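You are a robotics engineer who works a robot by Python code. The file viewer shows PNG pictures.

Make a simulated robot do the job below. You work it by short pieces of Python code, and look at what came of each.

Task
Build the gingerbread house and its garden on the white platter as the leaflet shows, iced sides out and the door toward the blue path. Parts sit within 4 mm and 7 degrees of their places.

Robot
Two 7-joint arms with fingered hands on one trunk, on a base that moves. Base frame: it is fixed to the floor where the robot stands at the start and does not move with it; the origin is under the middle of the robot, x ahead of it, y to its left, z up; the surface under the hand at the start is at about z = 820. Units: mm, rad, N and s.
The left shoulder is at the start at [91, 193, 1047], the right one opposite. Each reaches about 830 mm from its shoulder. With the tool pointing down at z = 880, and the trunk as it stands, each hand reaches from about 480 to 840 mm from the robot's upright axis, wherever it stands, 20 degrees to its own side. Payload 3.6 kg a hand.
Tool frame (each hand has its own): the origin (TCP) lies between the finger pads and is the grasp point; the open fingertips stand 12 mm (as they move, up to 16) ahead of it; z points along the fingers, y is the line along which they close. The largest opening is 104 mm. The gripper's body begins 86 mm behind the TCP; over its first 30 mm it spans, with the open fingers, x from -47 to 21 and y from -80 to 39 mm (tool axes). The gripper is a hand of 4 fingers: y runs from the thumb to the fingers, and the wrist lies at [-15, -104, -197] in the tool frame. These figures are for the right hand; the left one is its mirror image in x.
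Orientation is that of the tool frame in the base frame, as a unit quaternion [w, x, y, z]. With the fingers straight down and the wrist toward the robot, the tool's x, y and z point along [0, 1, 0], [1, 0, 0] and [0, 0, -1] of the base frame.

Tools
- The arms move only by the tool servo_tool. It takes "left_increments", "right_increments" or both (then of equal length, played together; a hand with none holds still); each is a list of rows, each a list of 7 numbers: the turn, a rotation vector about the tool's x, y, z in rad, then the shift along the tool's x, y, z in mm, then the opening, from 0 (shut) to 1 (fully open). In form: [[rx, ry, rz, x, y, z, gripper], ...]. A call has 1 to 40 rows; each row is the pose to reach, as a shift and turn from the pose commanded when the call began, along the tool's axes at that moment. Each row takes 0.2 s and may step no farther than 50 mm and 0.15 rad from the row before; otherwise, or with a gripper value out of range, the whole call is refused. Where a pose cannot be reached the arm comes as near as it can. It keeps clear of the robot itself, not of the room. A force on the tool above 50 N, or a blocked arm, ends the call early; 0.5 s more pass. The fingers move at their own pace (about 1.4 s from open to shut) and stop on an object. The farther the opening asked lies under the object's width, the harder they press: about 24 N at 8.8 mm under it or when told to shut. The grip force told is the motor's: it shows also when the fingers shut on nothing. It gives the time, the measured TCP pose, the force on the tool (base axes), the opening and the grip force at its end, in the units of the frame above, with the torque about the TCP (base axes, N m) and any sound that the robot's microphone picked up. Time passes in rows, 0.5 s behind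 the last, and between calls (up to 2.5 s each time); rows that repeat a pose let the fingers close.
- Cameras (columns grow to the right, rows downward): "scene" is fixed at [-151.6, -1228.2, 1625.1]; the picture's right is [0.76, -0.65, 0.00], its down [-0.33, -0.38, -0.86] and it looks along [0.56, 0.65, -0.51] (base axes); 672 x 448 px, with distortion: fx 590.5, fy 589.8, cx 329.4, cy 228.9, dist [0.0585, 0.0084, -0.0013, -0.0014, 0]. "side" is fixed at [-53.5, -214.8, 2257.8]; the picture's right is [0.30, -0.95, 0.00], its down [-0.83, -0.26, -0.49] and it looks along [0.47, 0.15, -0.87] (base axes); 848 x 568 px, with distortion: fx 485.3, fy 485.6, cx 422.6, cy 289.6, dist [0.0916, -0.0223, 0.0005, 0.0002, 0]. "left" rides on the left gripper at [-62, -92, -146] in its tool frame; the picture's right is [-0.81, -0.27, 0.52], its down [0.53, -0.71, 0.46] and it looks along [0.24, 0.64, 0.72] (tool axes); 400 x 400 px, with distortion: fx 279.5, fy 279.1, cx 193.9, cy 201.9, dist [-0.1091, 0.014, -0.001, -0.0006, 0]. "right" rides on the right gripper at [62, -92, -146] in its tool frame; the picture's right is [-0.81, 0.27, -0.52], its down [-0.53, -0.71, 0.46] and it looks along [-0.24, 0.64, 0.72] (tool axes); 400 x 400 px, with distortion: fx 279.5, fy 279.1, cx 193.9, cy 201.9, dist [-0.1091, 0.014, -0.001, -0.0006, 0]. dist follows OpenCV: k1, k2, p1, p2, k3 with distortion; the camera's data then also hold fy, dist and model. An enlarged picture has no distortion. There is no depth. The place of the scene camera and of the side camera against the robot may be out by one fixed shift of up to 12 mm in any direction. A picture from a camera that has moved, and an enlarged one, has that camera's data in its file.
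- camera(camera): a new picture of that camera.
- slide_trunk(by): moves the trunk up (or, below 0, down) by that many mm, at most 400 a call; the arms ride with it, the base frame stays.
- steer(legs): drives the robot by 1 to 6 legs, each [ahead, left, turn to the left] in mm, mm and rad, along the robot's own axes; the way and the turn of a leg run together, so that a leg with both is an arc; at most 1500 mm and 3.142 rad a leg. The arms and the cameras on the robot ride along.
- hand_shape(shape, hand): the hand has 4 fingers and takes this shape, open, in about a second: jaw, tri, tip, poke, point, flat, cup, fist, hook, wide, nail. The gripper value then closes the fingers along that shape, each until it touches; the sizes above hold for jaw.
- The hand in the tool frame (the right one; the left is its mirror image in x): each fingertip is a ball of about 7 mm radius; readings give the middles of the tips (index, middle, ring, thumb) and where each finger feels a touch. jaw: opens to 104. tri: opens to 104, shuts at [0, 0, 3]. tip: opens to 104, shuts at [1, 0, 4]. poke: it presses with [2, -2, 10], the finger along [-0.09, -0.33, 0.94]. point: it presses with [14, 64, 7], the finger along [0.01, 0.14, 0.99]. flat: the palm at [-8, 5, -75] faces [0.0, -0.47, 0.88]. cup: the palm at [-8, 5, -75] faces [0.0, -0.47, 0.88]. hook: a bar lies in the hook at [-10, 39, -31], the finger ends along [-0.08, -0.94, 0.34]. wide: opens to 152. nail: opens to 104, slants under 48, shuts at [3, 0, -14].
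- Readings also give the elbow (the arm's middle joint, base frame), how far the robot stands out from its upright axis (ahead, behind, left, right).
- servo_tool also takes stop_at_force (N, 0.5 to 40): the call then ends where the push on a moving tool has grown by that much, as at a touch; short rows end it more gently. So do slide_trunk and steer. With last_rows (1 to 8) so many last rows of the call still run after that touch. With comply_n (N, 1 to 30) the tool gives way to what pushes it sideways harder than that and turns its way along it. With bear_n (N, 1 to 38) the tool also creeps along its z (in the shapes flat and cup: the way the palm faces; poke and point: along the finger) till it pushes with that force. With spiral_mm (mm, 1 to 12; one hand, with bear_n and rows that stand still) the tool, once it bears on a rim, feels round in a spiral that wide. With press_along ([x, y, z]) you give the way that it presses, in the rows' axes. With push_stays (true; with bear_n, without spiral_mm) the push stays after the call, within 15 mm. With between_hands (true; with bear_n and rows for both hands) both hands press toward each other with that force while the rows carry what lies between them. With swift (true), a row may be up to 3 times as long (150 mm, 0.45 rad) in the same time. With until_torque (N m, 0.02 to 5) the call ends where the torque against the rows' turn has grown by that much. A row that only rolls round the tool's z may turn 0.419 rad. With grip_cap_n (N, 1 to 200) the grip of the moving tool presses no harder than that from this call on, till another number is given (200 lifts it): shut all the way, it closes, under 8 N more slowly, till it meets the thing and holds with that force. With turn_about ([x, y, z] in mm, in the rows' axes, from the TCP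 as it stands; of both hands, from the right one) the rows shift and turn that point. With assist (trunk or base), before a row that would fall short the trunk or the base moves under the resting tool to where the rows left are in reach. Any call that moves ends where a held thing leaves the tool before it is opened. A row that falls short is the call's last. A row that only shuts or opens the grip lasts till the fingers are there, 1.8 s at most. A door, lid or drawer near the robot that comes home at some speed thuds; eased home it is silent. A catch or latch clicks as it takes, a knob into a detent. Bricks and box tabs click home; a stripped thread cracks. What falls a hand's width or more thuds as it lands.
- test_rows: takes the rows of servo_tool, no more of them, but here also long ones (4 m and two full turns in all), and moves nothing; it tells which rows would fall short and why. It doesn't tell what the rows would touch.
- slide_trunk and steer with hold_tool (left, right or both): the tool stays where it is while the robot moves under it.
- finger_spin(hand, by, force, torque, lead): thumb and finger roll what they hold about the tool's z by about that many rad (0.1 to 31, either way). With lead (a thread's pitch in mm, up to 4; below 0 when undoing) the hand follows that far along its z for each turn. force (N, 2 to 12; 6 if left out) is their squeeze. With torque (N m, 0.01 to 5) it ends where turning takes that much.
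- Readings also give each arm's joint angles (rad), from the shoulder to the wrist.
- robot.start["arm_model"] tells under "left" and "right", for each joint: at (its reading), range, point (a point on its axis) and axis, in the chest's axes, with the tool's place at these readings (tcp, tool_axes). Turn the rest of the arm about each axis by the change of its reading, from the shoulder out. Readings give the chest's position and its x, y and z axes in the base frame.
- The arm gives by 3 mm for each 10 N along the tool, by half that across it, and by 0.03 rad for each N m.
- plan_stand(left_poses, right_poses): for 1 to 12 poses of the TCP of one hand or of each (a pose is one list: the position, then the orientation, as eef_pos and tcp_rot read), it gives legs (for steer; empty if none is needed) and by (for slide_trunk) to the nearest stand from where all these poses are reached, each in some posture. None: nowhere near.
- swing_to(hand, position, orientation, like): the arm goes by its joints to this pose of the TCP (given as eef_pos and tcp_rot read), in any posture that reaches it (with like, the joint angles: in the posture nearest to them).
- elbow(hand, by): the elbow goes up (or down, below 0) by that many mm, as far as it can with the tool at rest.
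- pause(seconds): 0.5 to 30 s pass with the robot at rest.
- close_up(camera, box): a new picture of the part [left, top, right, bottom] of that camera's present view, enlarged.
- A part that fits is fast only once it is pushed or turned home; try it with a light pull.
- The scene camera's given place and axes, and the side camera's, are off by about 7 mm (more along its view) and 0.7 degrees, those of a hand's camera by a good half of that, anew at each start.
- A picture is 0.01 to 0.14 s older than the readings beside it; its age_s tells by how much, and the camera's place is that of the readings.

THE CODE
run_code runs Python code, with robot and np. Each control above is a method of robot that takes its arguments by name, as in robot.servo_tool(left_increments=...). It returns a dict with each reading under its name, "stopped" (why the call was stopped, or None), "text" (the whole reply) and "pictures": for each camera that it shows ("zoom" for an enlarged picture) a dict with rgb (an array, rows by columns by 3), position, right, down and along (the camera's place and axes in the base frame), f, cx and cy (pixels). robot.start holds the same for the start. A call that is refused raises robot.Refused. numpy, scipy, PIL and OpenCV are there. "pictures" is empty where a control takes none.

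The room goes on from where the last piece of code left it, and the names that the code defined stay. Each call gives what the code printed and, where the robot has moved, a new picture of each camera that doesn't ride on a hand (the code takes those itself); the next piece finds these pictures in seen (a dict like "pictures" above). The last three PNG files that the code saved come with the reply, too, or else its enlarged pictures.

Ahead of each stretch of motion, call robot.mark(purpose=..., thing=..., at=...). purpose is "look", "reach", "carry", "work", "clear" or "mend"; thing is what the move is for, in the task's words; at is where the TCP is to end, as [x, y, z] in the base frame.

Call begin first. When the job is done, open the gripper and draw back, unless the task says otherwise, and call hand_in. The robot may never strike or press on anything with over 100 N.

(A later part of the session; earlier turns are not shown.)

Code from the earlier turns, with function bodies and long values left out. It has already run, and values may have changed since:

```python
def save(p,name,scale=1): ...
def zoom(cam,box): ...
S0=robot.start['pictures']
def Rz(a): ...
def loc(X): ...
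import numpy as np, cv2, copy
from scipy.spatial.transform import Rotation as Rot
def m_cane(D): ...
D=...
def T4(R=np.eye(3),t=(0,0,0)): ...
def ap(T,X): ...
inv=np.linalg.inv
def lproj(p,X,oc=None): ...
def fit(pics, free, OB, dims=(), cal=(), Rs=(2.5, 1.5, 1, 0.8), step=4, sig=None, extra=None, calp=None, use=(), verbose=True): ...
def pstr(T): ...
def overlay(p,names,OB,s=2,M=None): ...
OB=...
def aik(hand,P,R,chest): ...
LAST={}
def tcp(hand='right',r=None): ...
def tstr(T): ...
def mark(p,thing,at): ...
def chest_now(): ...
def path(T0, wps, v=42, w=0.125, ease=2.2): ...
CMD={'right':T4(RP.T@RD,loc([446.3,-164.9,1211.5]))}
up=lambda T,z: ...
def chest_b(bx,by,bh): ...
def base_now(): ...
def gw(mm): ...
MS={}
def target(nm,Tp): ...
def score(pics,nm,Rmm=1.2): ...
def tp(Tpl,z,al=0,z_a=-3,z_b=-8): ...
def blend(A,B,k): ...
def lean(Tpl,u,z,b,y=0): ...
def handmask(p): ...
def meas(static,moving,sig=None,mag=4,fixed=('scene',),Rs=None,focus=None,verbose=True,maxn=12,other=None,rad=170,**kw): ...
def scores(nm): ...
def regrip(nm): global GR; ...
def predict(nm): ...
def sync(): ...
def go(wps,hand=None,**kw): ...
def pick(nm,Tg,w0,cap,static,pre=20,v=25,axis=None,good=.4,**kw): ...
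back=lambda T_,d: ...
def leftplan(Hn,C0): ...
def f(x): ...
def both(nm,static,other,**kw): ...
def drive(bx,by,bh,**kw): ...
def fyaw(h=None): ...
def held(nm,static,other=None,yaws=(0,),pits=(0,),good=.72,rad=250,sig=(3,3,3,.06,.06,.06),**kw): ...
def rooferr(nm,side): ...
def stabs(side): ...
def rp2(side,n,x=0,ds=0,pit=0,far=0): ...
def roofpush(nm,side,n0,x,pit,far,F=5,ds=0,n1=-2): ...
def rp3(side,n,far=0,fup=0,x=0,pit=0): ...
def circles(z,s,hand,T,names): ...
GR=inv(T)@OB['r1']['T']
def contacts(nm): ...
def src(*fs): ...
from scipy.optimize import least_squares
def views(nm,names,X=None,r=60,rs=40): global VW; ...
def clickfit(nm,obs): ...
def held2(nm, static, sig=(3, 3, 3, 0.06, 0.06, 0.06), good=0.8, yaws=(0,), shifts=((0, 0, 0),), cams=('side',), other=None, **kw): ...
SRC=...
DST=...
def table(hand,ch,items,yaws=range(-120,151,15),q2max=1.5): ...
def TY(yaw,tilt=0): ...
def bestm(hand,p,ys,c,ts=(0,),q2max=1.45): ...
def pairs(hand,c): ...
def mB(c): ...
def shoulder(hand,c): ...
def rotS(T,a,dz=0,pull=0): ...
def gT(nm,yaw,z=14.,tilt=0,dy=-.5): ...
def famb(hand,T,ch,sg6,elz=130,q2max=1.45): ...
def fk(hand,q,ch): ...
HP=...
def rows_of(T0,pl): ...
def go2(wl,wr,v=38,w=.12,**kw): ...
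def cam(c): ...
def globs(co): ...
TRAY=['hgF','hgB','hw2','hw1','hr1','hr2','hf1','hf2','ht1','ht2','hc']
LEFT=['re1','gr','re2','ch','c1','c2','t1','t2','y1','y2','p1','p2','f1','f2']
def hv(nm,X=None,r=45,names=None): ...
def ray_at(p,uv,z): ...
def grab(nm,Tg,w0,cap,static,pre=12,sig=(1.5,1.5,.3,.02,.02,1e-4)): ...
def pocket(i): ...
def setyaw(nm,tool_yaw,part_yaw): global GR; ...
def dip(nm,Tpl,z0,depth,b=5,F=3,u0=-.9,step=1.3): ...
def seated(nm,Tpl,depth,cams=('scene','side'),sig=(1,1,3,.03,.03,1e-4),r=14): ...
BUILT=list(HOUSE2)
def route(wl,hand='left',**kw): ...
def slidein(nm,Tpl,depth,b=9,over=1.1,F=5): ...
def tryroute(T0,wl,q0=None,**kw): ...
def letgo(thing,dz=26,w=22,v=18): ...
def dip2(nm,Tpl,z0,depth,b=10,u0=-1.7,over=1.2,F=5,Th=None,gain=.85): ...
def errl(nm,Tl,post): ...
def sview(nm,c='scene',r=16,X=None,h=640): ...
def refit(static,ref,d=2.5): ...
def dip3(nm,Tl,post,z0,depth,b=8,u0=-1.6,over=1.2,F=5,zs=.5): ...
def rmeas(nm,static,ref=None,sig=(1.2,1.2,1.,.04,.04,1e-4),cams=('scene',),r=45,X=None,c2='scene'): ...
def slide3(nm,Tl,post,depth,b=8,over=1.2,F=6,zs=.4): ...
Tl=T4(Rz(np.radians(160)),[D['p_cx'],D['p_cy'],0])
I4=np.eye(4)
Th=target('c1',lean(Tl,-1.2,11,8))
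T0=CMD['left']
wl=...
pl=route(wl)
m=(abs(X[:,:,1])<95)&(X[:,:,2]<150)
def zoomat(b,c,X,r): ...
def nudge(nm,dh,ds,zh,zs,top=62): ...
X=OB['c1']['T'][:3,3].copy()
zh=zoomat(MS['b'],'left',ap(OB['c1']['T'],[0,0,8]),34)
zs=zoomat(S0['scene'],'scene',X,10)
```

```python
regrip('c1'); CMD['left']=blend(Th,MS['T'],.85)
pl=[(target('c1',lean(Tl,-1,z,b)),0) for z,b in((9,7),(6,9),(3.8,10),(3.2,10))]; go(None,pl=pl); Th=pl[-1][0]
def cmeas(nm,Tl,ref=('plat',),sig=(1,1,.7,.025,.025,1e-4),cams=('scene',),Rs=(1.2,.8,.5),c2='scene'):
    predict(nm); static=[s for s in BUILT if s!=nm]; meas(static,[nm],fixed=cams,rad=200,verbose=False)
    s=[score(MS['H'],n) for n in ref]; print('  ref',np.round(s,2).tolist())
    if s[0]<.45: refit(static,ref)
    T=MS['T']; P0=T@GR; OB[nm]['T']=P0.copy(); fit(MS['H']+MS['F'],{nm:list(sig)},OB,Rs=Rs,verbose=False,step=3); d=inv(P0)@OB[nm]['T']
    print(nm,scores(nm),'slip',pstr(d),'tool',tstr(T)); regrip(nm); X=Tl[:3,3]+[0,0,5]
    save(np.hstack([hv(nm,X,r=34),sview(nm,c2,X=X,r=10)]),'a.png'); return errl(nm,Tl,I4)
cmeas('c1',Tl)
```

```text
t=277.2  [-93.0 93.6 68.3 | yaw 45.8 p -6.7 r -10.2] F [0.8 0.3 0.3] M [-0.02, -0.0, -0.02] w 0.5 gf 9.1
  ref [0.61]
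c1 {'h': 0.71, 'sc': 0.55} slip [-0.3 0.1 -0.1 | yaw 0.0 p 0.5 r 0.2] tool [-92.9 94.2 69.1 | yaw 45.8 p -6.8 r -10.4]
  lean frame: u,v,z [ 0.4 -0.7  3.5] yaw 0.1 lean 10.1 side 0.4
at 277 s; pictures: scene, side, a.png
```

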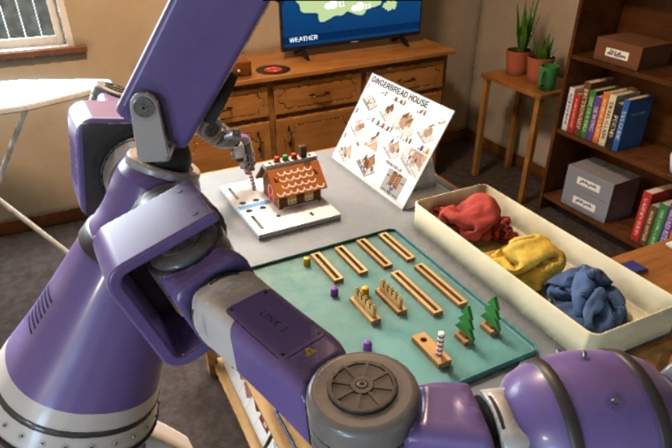

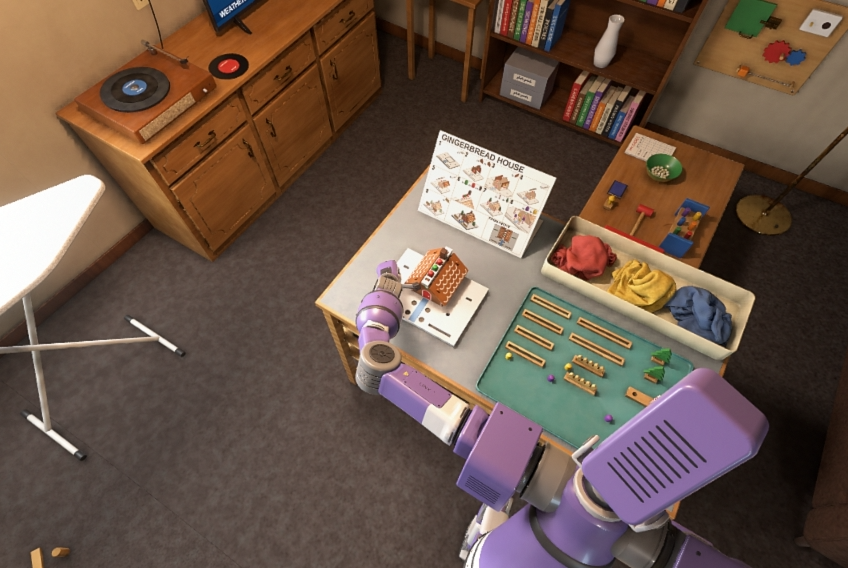

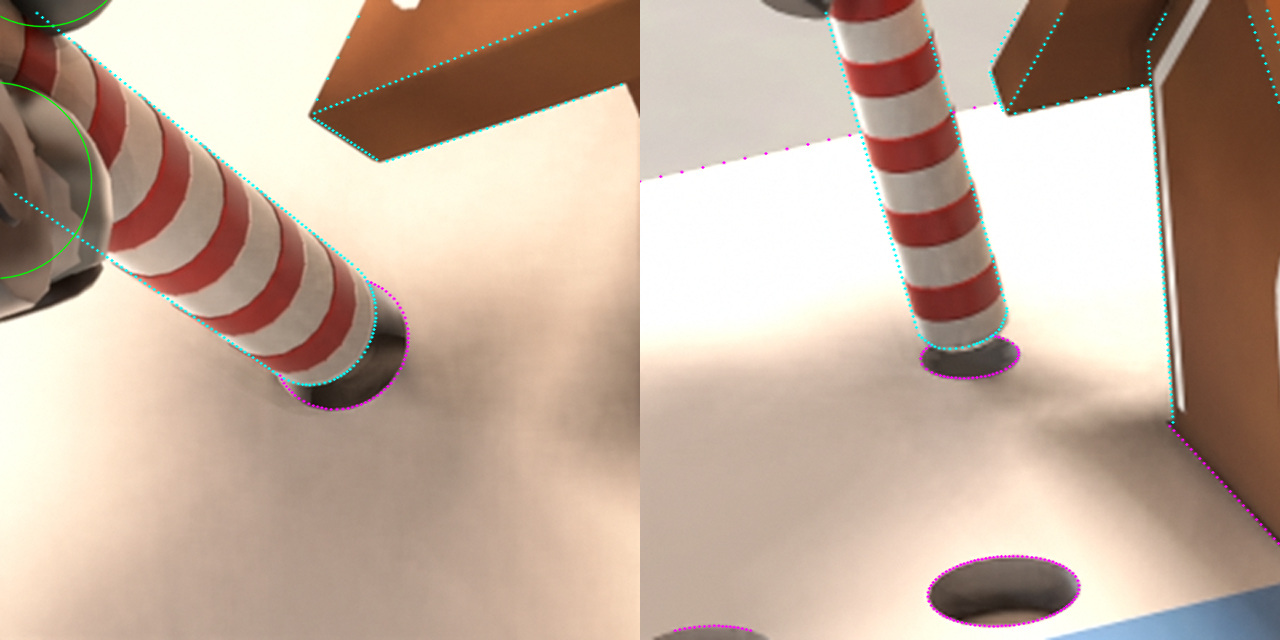

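```python
def dipc(nm,Tl,depth=-8,b=10,u0=-1.2,over=1.0,F=4,bend=1.5,top=True):
    pl=[(u0,2.3,b),(u0,1.2,b)] if top else []
    pl+=[(u0*.75,.5,b),(u0*.3,0,b),(over*.4,-.5,b),(over,-1.1,b*.95),(over,-2.1,b*.8),(over*.7,-3.2,b*.6),(over*.35,-4.5,b*.42),(0,-6.2,b*.25),(0,depth,bend)]
    r=go(None,pl=[(target(nm,lean(Tl,u,z,bb)),0) for u,z,bb in pl],stop_at_force=F); sync(); return r
CMD['left']=blend(Th,MS['T'],.75)
dipc('c1',Tl); cmeas('c1',Tl,sig=(2,2,1,.04,.04,1e-4),Rs=(2,1.2,.6))
```

```text
t=279.9  [-84.4 88.5 58.3 | yaw 45.0 p -3.7 r -2.1] F [-0.4  0.3 -0.4] M [-0.01, -0.0, 0.0] w 0.0 gf 6.5
  ref [0.51]
c1 {'h': 0.66, 'sc': 0.61} slip [-1.0 -0.9 -0.1 | yaw -0.0 p 1.1 r -1.1] tool [-84.3 89.9 58.7 | yaw 45.1 p -3.7 r -2.3]
  lean frame: u,v,z [-0.3 -1.1 -8.4] yaw -0.0 lean 2.6 side -1.3
at 280 s; pictures: scene, side, a.png
```

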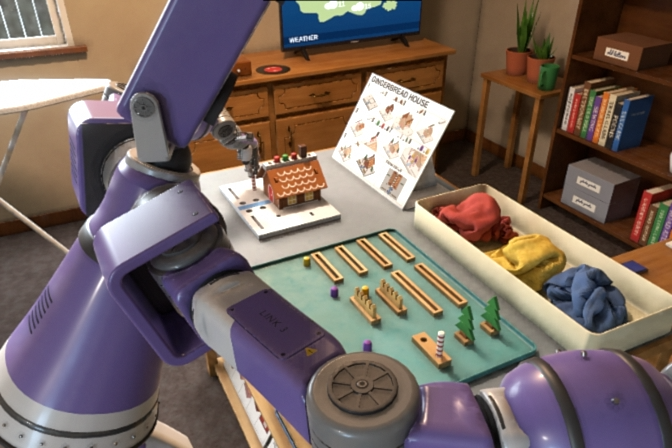

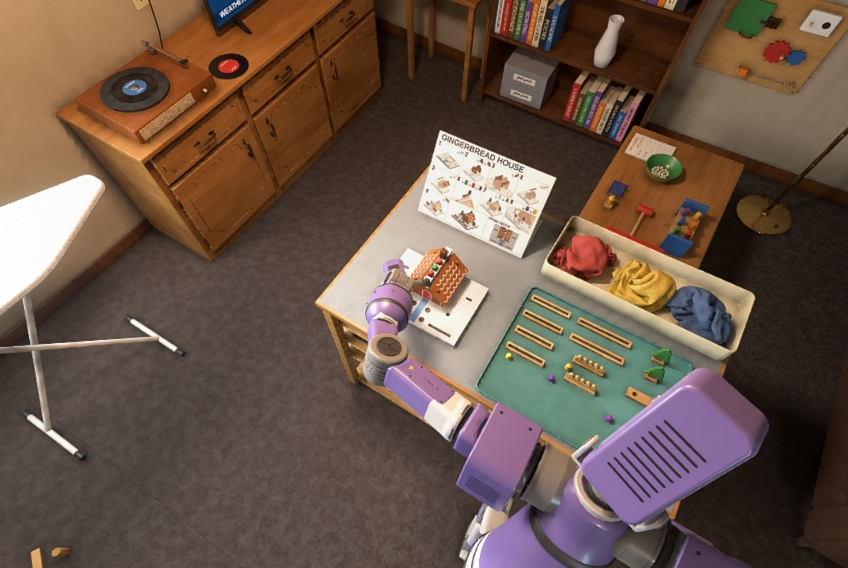

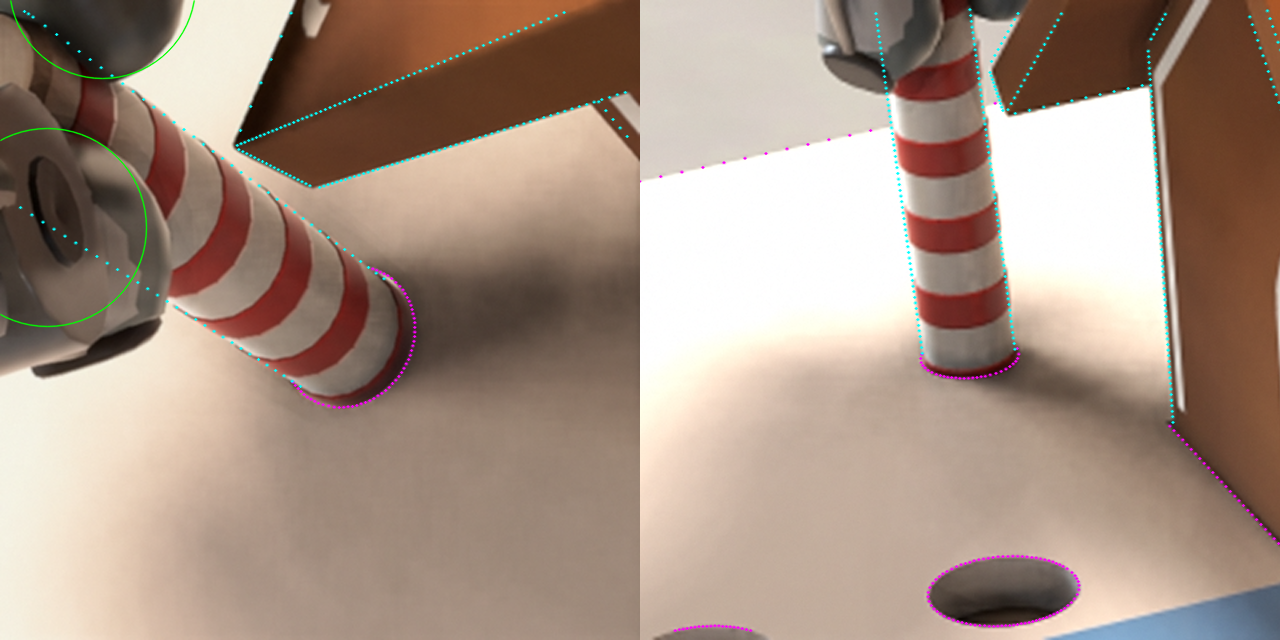

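```python
TlL=Tl.copy()
letgo('candy cane',dz=28,w=17); LEFT.remove('c1'); print(np.round(LAST['left_joint angles'],2))
T0=CMD['left']=tcp('left'); Tg=gT('c2',-45,z=60.5,dy=-2.2)
wl=[(T4(T0[:3,:3],[-125,70,118]),gw(18)),(T4(blend(T0,Tg,.2)[:3,:3],[-150,-110,135]),gw(18)),(T4(blend(T0,Tg,.7)[:3,:3],[-60,-480,130]),gw(18)),(up(Tg,48),gw(18)),(up(Tg,26),gw(18))]
pl=route(wl); mark('reach','candy cane',Tg[:3,3]); go(None,pl=pl); print(np.round(LAST['left_joint angles'],2),loc(LAST['left_elbow']).round())
seated('c1',TlL,-11.3,sig=(.4,.4,2,.06,.06,1e-4),r=22); BUILT.append('c1')
T=meas(TRAY+LEFT,[],fixed=(),focus=OB['c2']['T'][:3,3],rad=260); save(np.hstack([overlay(MS['b'],MS['names'],OB,1.6),hv('c2',ap(OB['c2']['T'],[0,0,50]),r=60)]),'a.png'); print(tstr(Tg))
```

```text
t=282.0  [-84.6 89.4 86.4 | yaw 45.0 p -3.8 r -2.1] F [0.  0.4 0.1] M [-0.0, 0.01, -0.02] w 15.0 gf 0.0
[ 1.9  1.5 -1.8  1.2  1.2 -0.6  0.7]
23 rows, margin 0.11 q2 0.12..1.93 lowest elbow [-236. -293.  197.] [ 1.4  0.1 -1.1  1.6  0.7 -1.3  0.4] every row is in reach
t=286.9  [-21.9 -735.3 78.2 | yaw -45.0 p 0.0 r 0.0] F [0.2 0.1 0.3] M [0.02, 0.04, -0.02] w 15.0 gf 0.2
[ 1.9  0.2 -1.8  1.6  1.  -0.9  0.9] [-154. -377.  339.]
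c1 [-80.0 90.3 -11.2 | yaw 160.0 p 0.1 r -0.7] sd [0.16, 0.23, 0.31, 0.76, 0.52, 0.01] {'scene': '84/85 0.19', 'side': '66/67 0.20'}
  off [  0.1  -0.3 -11.2] tilt 0.1 -0.7
tool [-21.9 -734.7 79.5 | yaw -45.0 p 0.0 r 0.1] camoff [-1.9  0.1  0.3] [-0.07, 0.02, -0.05]
[-23.6 -735.2 49.7 | yaw -45.0 p 0.0 r 0.0]
at 287 s; pictures: scene, side, s.png, a.png
```

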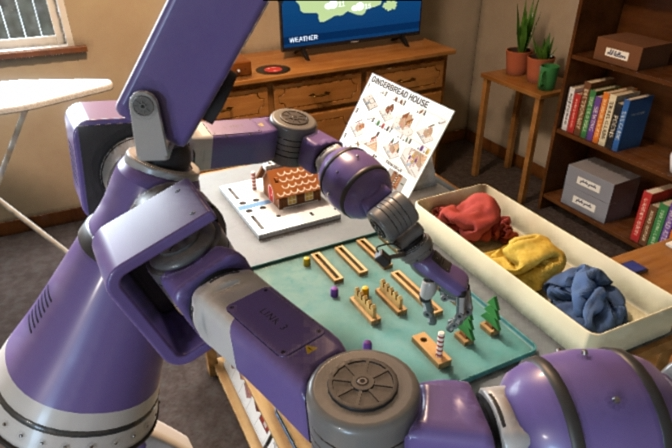

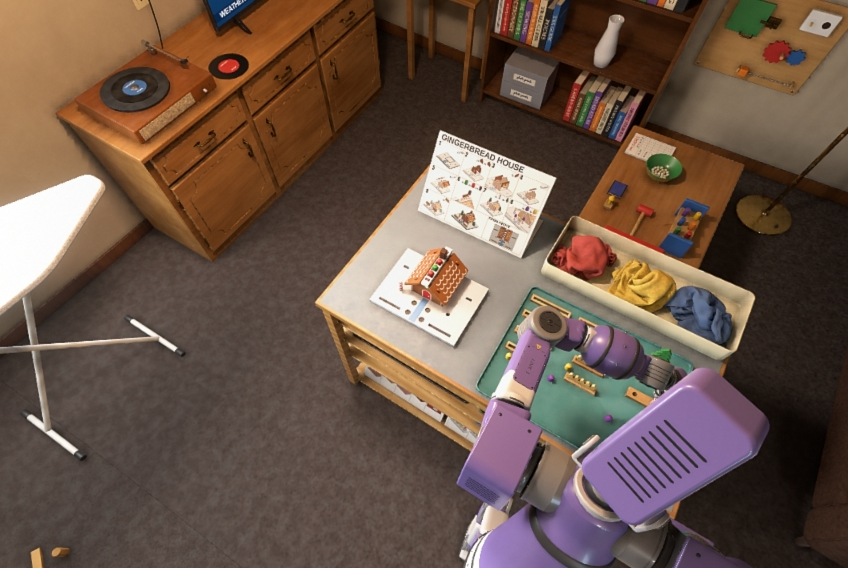

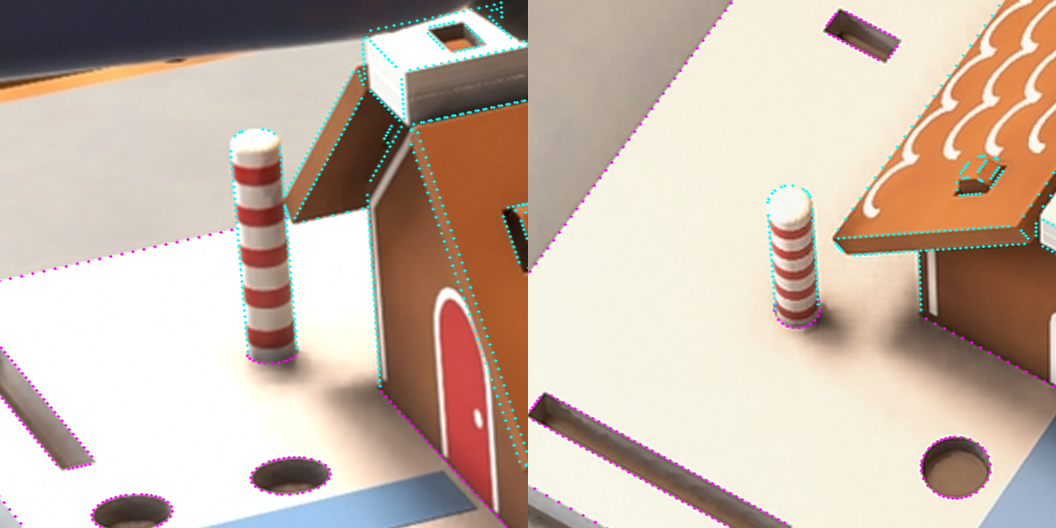

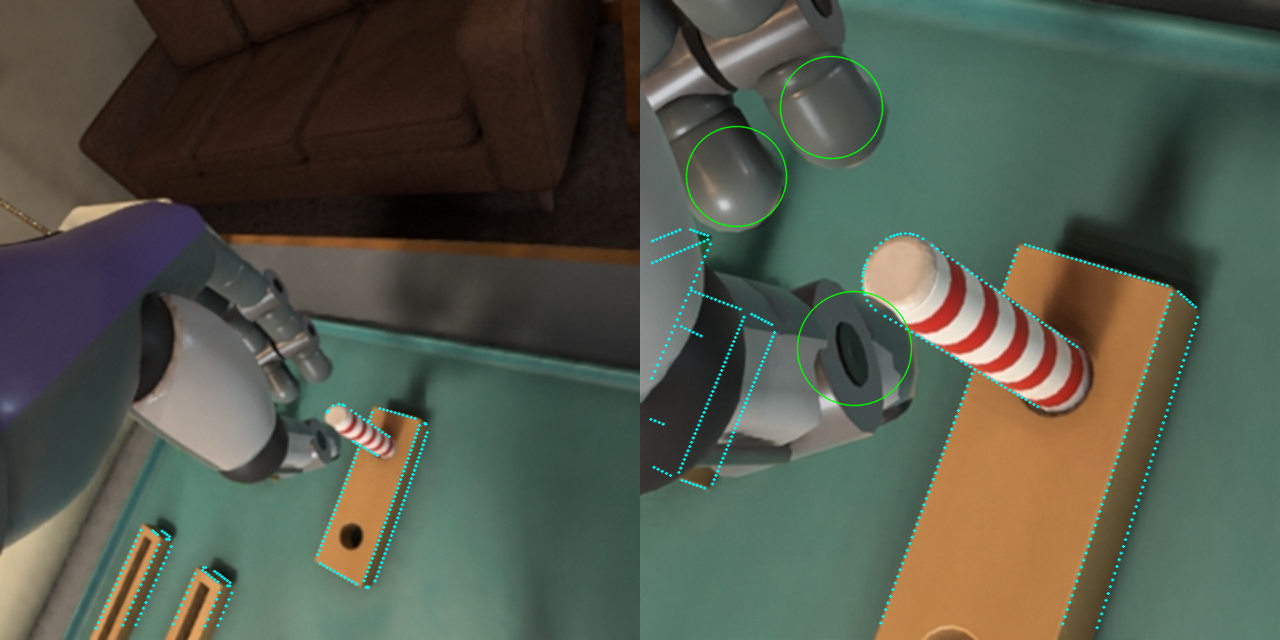

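```python
CMD['left']=blend(up(Tg,26),MS['T'],.85)
grab('c2',Tg,18,9,TRAY+LEFT,pre=14,sig=(.5,.5,.3,.04,.04,1e-4))
assert LAST['left_grip_force']>4 and sum(t is not None for t in LAST['left_touch'])>=3
Tl=T4(Rz(np.radians(200)),[D['p_cx'],-D['p_cy'],0]); setyaw('c2',-45,200)
Th=target('c2',lean(Tl,-1.2,11,8)); T0=CMD['left']; print(tstr(Th))
wl=[(up(T0,22),0),(up(T0,50),0),(T4(blend(T0,Th,.35)[:3,:3],[-40,-500,130]),0),(T4(blend(T0,Th,.9)[:3,:3],[-95,-170,115]),0),(up(Th,14),0),(Th,0)]
pl=route(wl)
mark('carry','candy cane',target('c2',tp(Tl,-8))[:3,3]); go(None,pl=path(T0,[(up(T0,20),0)],v=9)[:-1]+path(up(T0,20),wl[1:])); print(np.round(LAST['left_joint angles'],2),loc(LAST['left_elbow']).round())
cmeas('c2',Tl,sig=(3,3,.7,.07,.07,1e-4),cams=('scene','side'),Rs=(3,2,1,.6))
```

```text
t=289.8  [-22.3 -732.9 48.8 | yaw -45.0 p -0.1 r -0.0] F [0.1 0.4 1. ] M [0.03, -0.0, 0.0] w 1.0 gf 8.7
  tips [[-9.8, 10.1, 5.7], [9.3, 2.9, 2.4], [25.5, -7.4, -61.9], [1.4, -8.2, 3.1]] [[-6.6, 6.6, 4.7], [3.4, 2.2, 2.1], None, [-1.1, -3.1, 2.9]]
c2 [-22.4 -736.2 -14.5 | yaw -0.0 p 0.6 r 0.1] {'h': 0.64} moved [-0.3  0.6  0. ] tool [-21.8 -733.0 48.9 | yaw -45.1 p -0.2 r -0.1] in tool [-2.6 1.6 63.4 | yaw 44.9 p -0.7 r -179.8]
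  touch in part [[-0.0, -6.1, 58.7], [3.9, 4.1, 61.3], [-3.0, 4.7, 60.4]]
  tips in part [[0.2, -10.8, 57.7], [8.6, 7.8, 61.1], [-4.8, 10.1, 60.2]]
[-87.3 -89.4 73.9 | yaw -45.3 p -4.0 r 7.6]
19 rows, margin -0.13 q2 0.19..1.67 lowest elbow [-157. -376.  331.] [ 2.7  1.5 -2.7  1.4  2.4 -0.8 -1.5] every row is in reach
t=294.5  [-89.4 -90.8 71.7 | yaw -45.2 p -3.9 r 7.4] F [ 1.2 -0.2 -0.1] M [0.02, 0.03, -0.03] w 1.7 gf 8.9
[ 1.9  1.6 -1.8  1.4  2.4 -0.8 -1.4] [-441.  -99.  362.]
  ref [0.82]
c2 {'h': 0.77, 'sc': 0.37, 'si': 0.11} slip [-3.8 -2.7 0.4 | yaw -0.4 p 3.2 r -2.6] tool [-90.5 -90.3 71.3 | yaw -45.1 p -4.2 r 7.3]
  lean frame: u,v,z [-1.3 -2.6  9.3] yaw -0.2 lean 10.9 side -2.4
at 294 s; pictures: scene, side, a.png
```

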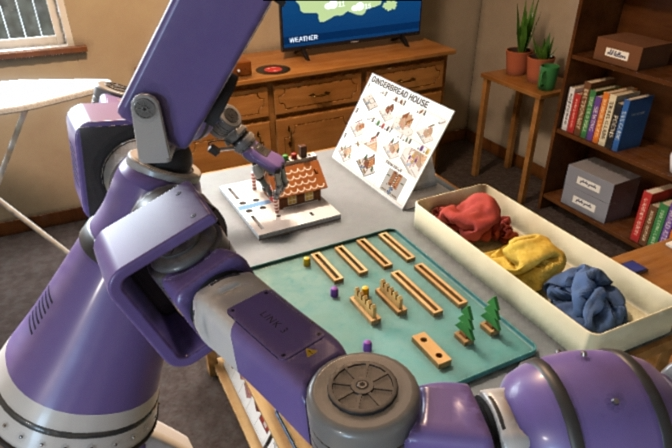

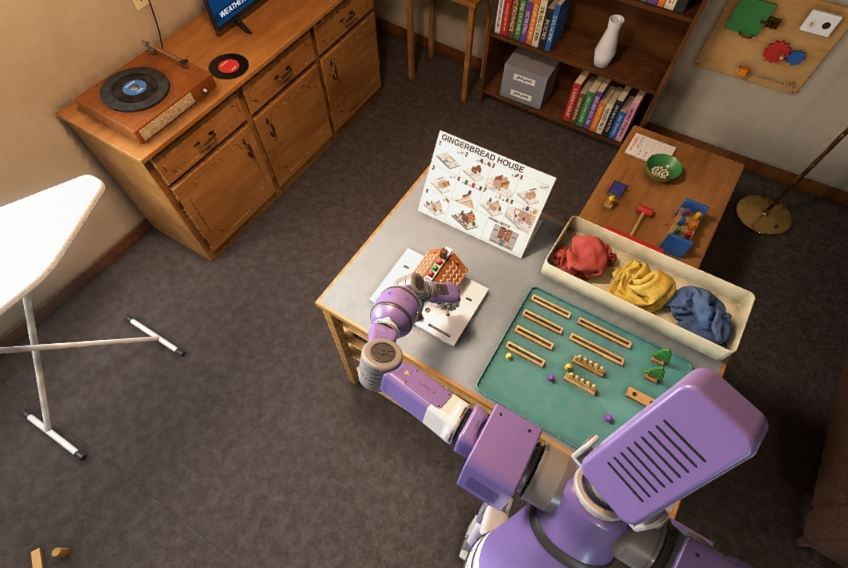

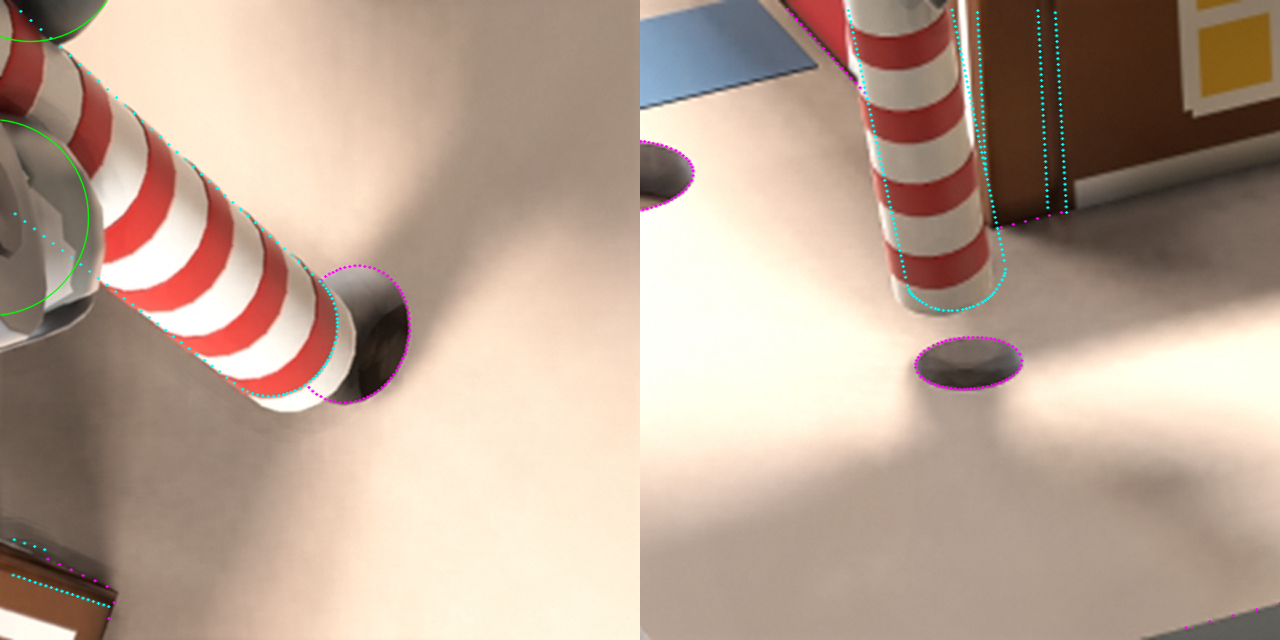

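```python
X=Tl[:3,3]+[0,0,5]; zh=zoomat(MS['b'],'left',X,34); zs=zoomat(S0['scene'],'scene',X,10)
nudge('c2',(19,15),(-13,4),zh,zs,top=59)
fit(MS['H']+[p for p in MS['F'] if p['cam']=='scene'],{'c2':[1,1,1,.03,.03,1e-4]},OB,Rs=(.7,.5),step=3); print(scores('c2')); errl('c2',Tl,I4)
save(np.hstack([hv('c2',X,r=34),sview('c2',X=X,r=10)]),'b.png')
assert scores('c2')['sc']>.5
regrip('c2'); CMD['left']=blend(Th,MS['T'],.85)
pl=[(target('c2',lean(Tl,-1,z,b)),0) for z,b in((7.5,9.5),(5.2,10),(3.6,10),(3.2,10))]; go(None,pl=pl); Th=pl[-1][0]
cmeas('c2',Tl)
```

```text
nudge [-1.7  0.7 -0.7] [-2.2 -0.7 -2.2  2.2]
c2 [-81.8 -86.5 8.7 | yaw -160.2 p 9.1 r -3.8] sd [0.14, 0.05, 0.18, 0.12, 0.16, 0.01] {'left104': '231/258 0.04', 'scene': '69/78 0.16'}
{'h': 0.8, 'sc': 0.56, 'si': 0.2}
  lean frame: u,v,z [ 0.4 -4.   8.7] yaw -0.2 lean 9.1 side -3.8
Traceback (most recent call last):
  File "code158", line 5, in <module>
    assert scores('c2')['sc']>.5
           ^^^^^^^^^^^^^^^^^^^^^
AssertionError
at 294 s; pictures: b.png
```

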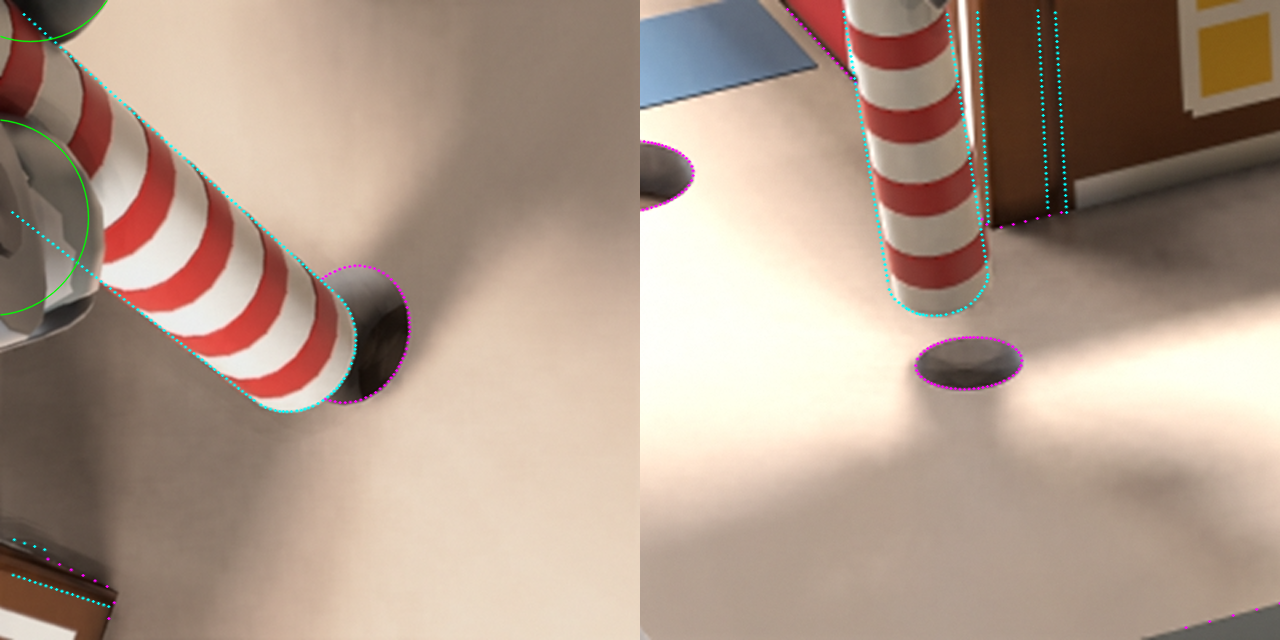

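```python
regrip('c2'); CMD['left']=blend(Th,MS['T'],.85)
Tl=T4(Rz(np.radians(238)),[D['p_cx'],-D['p_cy'],0]); setyaw('c2',-45,238); errl('c2',Tl,I4)
pl=[(target('c2',lean(Tl,-1,z,b)),0) for z,b in((7.5,10),(5.2,10),(3.6,10),(3.2,10))]; print(tstr(CMD['left']),tstr(pl[0][0])); go(None,pl=pl); Th=pl[-1][0]
cmeas('c2',Tl)
```

```text
lean frame: u,v,z [-2.1 -3.4  8.7] yaw 0.8 lean 9.5 side 2.8
[-90.0 -90.2 71.7 | yaw -45.1 p -4.2 r 7.3] [-86.0 -95.1 70.2 | yaw -45.4 p -1.4 r 7.1]
t=295.8  [-86.3 -98.2 66.4 | yaw -45.5 p -1.2 r 7.2] F [ 0.5 -0.1  1.2] M [-0.01, -0.0, 0.01] w 1.8 gf 8.8
  ref [0.73]
c2 {'h': 0.73, 'sc': 0.39} slip [0.7 -0.9 0.0 | yaw -0.2 p -0.7 r -1.0] tool [-86.6 -97.0 66.7 | yaw -45.4 p -1.4 r 7.0]
  lean frame: u,v,z [ 1.7 -0.5  3.9] yaw -0.2 lean 9.3 side -1.1
at 296 s; pictures: scene, side, a.png
```

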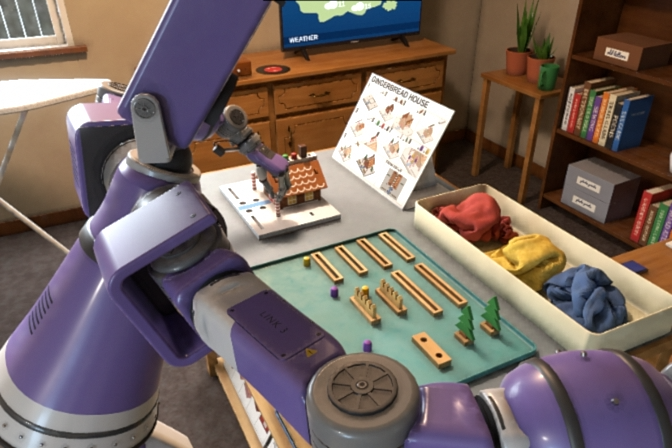

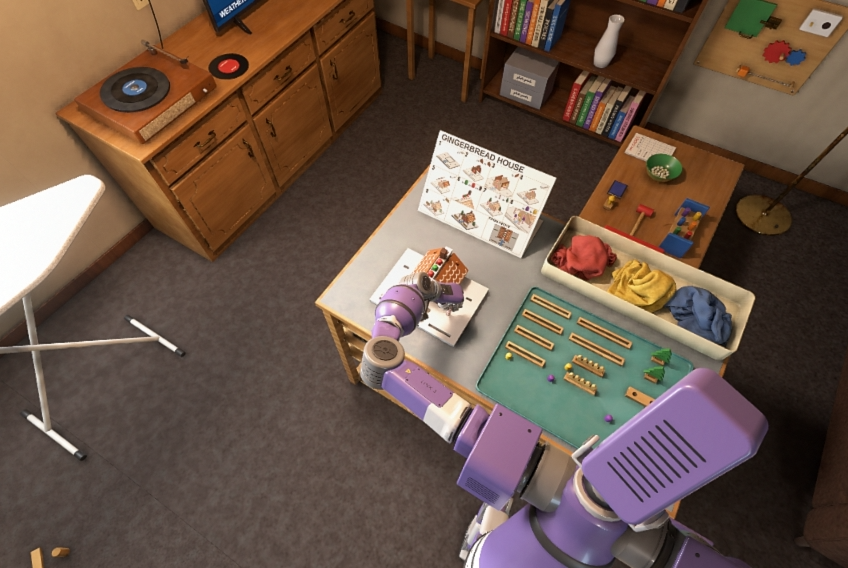

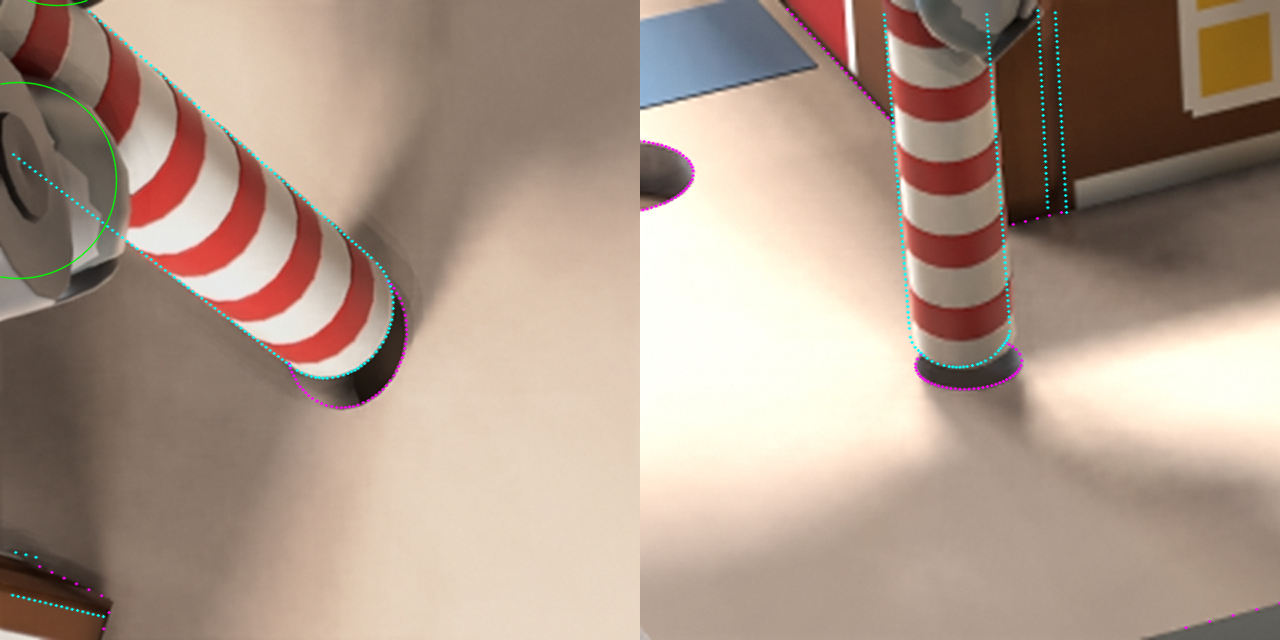

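```python
CMD['left']=blend(Th,MS['T'],.8)
pl=[(-1.1,3,10),(-1.1,2,10),(-1.1,1.1,10),(-.8,.4,10),(-.3,-.1,10),(.4,-.6,10),(1,-1.2,9.5),(1,-2.2,8),(.7,-3.4,6.3),(.3,-4.9,5),(0,-6.6,4)]
go(None,pl=[(target('c2',lean(Tl,u,z,bb)),0) for u,z,bb in pl],stop_at_force=4); sync()
cmeas('c2',Tl,sig=(2,2,1,.04,.04,1e-4),Rs=(2,1.2,.6))
```

```text
t=298.4  [-84.2 -90.4 57.9 | yaw -45.2 p -3.6 r 2.6] F [ 0.8 -0.   0.6] M [-0.01, 0.01, -0.02] w 1.3 gf 8.7
  ref [0.73]
c2 {'h': 0.62, 'sc': 0.4} slip [-0.5 0.3 -0.0 | yaw 0.0 p 0.3 r 0.5] tool [-84.1 -90.4 57.7 | yaw -45.1 p -3.8 r 2.5]
  lean frame: u,v,z [-0.3 -0.1 -5.5] yaw 0.1 lean 4.6 side 0.7
at 298 s; pictures: scene, side, a.png
```

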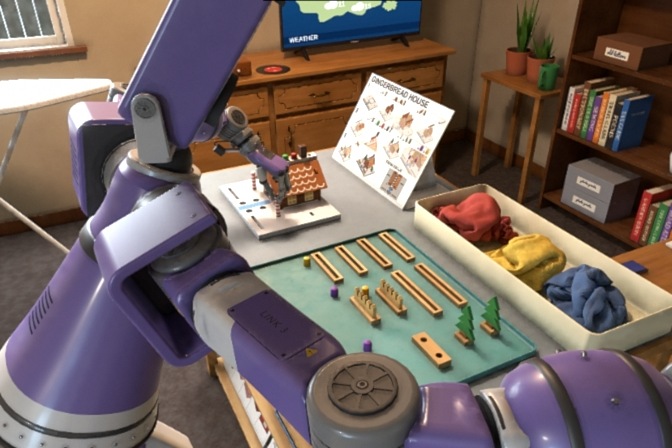

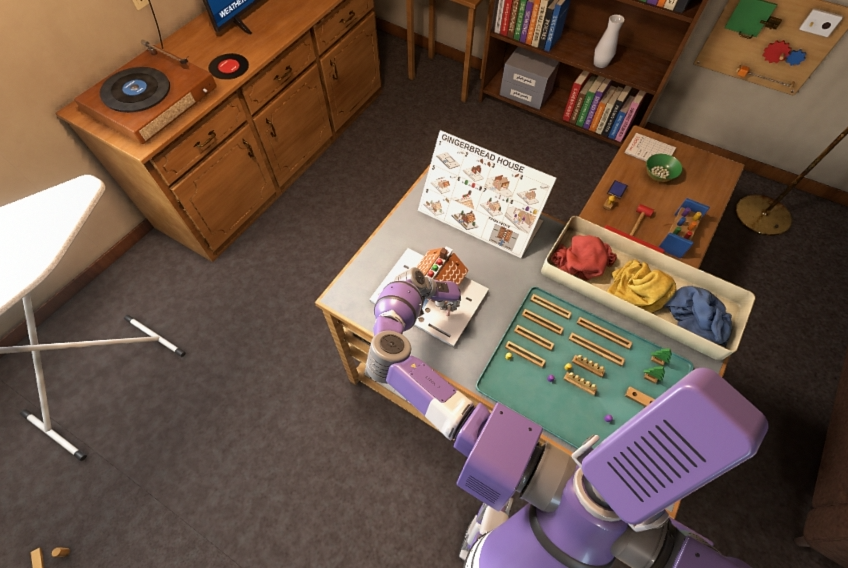

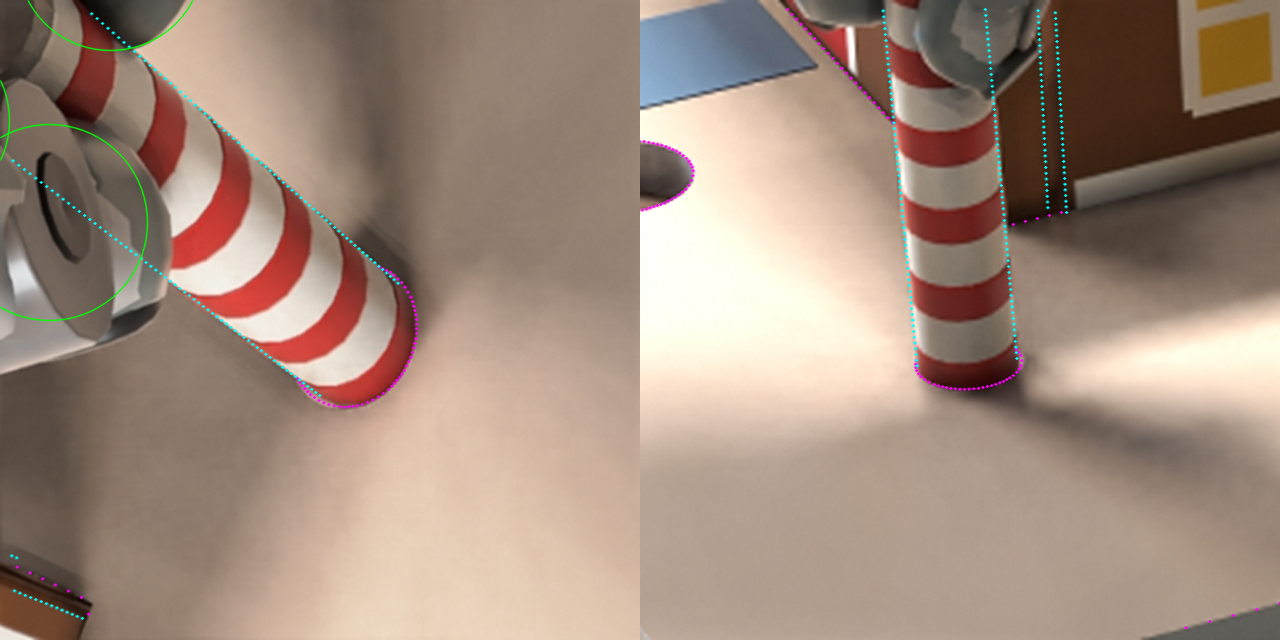

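```python
def m2(p,yaw,tilt,c): 
    o=aik('left',np.array(p,float),TY(yaw,tilt),c)
    if o is None: return -1
    Q,mg,El=o; mg=np.where((El[:,2]>200)&(Q[:,5]<0)&(Q[:,2]<0)&(Q[:,1]>-.3)&(Q[:,1]<1.6)&(Q[:,0]>0),mg,-1); return round(float(mg.max()),2)
cB=chest_now(); print(cB[0],chest_b(*base_now())[0])
for n in('t1','t2'): print(n,[m2(SRC[n],0,t,cB) for t in(-30,-20,-10,0,10)])
print('tR',[m2(DST['tR'],0,t,cB) for t in(-30,-20,-10,0,10)])
L=[]
for bh in (-.1,0,.1,.2,.3):
  for by in (-560,-530,-500,-470,-440):
    for cl in (40,65,90):
        bx=-268-cl-160*np.cos(bh)-140*abs(np.sin(bh)); c=chest_b(bx,by,bh)
        m=dict(tL0=m2((5,122,50),0,0,c),tL10=m2((5,122,50),0,-10,c),gN=min(m2((-100,26,12),90,0,c),m2((-100,-26,12),90,0,c)),gF=min(m2((-140,26,12),45,0,c),m2((-140,-26,12),45,0,c)),
          y1=max(m2(SRC['y1'],y,0,c) for y in(60,75,90)),y2=max(m2(SRC['y2'],y,0,c) for y in(60,75,-60,-90)),p1=max(m2(SRC['p1'],y,0,c) for y in(0,30)),p2=max(m2(SRC['p2'],y,0,c) for y in(0,-30)),
          f1=m2(SRC['f1'],0,0,c),f2=m2(SRC['f2'],0,0,c),fL=m2(DST['fL'],0,0,c),fR=m2(DST['fR'],0,0,c))
        L.append((sum(min(max(v,-.3),.35) for v in m.values()),round(bx),by,bh,m))
L.sort(key=lambda r:-r[0])
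for r in L[:8]: print(r[1:])
```

```text
[-481.6 -602.3  381.1] [-477.7 -599.6  381.6]
t1 [0.68, 0.6, 0.51, 0.4, 0.28]
t2 [0.55, 0.47, 0.37, 0.24, -1.0]
tR [0.44, 0.66, 0.83, 0.97, 0.98]
(-531, -440, 0.1, {'tL0': 0.52, 'tL10': 0.27, 'gN': 0.44, 'gF': 0.4, 'y1': 0.29, 'y2': 0.72, 'p1': 0.58, 'p2': 0.24, 'f1': 0.41, 'f2': 0.36, 'fL': 0.9, 'fR': 0.35})
(-493, -470, 0.2, {'tL0': 0.47, 'tL10': 0.16, 'gN': 0.46, 'gF': 0.4, 'y1': 0.28, 'y2': 0.74, 'p1': 0.46, 'p2': 0.25, 'f1': 0.42, 'f2': 0.38, 'fL': 0.96, 'fR': 0.35})
(-493, -440, 0.2, {'tL0': 0.65, 'tL10': 0.43, 'gN': 0.43, 'gF': 0.34, 'y1': 0.25, 'y2': 0.65, 'p1': 0.51, 'p2': 0.15, 'f1': 0.32, 'f2': 0.28, 'fL': 0.84, 'fR': 0.29})
(-518, -440, 0.2, {'tL0': 0.5, 'tL10': 0.24, 'gN': 0.47, 'gF': 0.41, 'y1': 0.31, 'y2': 0.61, 'p1': 0.53, 'p2': 0.15, 'f1': 0.31, 'f2': 0.25, 'fL': 0.9, 'fR': 0.36})
(-531, -470, 0.1, {'tL0': 0.32, 'tL10': -1, 'gN': 0.48, 'gF': 0.46, 'y1': 0.33, 'y2': 0.81, 'p1': 0.51, 'p2': 0.34, 'f1': 0.5, 'f2': 0.46, 'fL': 1.02, 'fR': 0.41})
(-518, -470, 0.2, {'tL0': 0.29, 'tL10': -1, 'gN': 0.5, 'gF': 0.47, 'y1': 0.34, 'y2': 0.7, 'p1': 0.54, 'p2': 0.25, 'f1': 0.41, 'f2': 0.35, 'fL': 1.02, 'fR': 0.42})
(-493, -500, 0.2, {'tL0': 0.22, 'tL10': -1, 'gN': 0.49, 'gF': 0.46, 'y1': 0.31, 'y2': 0.79, 'p1': 0.43, 'p2': 0.34, 'f1': 0.49, 'f2': 0.47, 'fL': 0.97, 'fR': 0.42})
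(-543, -440, 0.2, {'tL0': 0.32, 'tL10': -0.13, 'gN': 0.49, 'gF': 0.5, 'y1': 0.37, 'y2': 0.57, 'p1': 0.55, 'p2': 0.14, 'f1': 0.3, 'f2': 0.22, 'fL': 0.97, 'fR': 0.43})
at 298 s; pictures: none, as the robot has not moved
```

```python
TlR=Tl.copy()
letgo('candy cane',dz=28,w=18); LEFT.remove('c2')
T0=CMD['left']=tcp('left'); Tg=gT('t1',0,z=48,dy=1.0)
wl=[(T4(blend(T0,Tg,.2)[:3,:3],[-75,-170,118]),gw(20)),(T4(blend(T0,Tg,.8)[:3,:3],[25,-540,125]),gw(20)),(up(Tg,72),gw(20)),(up(Tg,52),gw(20))]
pl=route(wl); mark('reach','tree',Tg[:3,3]); go(None,pl=pl); print(np.round(LAST['left_joint angles'],2),loc(LAST['left_elbow']).round())
seated('c2',TlR,-11.3,sig=(.4,.4,2,.06,.06,1e-4),r=22); BUILT.append('c2')
T=meas(TRAY+LEFT,[],fixed=(),focus=OB['t1']['T'][:3,3],rad=260); save(np.hstack([overlay(MS['b'],MS['names'],OB,1.6),hv('t1',ap(OB['t1']['T'],[0,0,55]),r=70)]),'a.png'); print(tstr(Tg))
```

```text
t=300.5  [-84.8 -90.1 86.3 | yaw -45.1 p -3.6 r 2.6] F [ 0.4 -0.1 -0.2] M [-0.0, 0.01, 0.01] w 19.3 gf 0.0
17 rows, margin 0.09 q2 -0.04..1.60 lowest elbow [-271. -242.  192.] [ 1.5 -0.  -1.2  1.3  0.4 -1.5  1.1] every row is in reach
t=304.3  [58.6 -710.1 92.2 | yaw -0.2 p 0.1 r -0.2] F [ 0.2 -0.3  0.3] M [-0.01, -0.03, 0.01] w 20.5 gf 0.1
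[ 1.9  0.  -1.7  1.3  0.8 -1.3  1.4] [-156. -427.  332.]
c2 [-79.9 -90.2 -11.3 | yaw -122.0 p -0.2 r 0.1] sd [0.17, 0.2, 0.29, 0.57, 0.48, 0.01] {'scene': '81/87 0.23', 'side': '56/68 0.12'}
  off [  0.1   0.2 -11.3] tilt -0.2 0.1
tool [59.8 -709.6 91.0 | yaw -0.1 p 0.2 r -0.0] camoff [-1.1 -0.8  2.6] [-0.18, -0.09, -0.09]
[59.1 -712.2 37.2 | yaw 0.0 p 0.0 r 0.0]
at 304 s; pictures: scene, side, s.png, a.png
```

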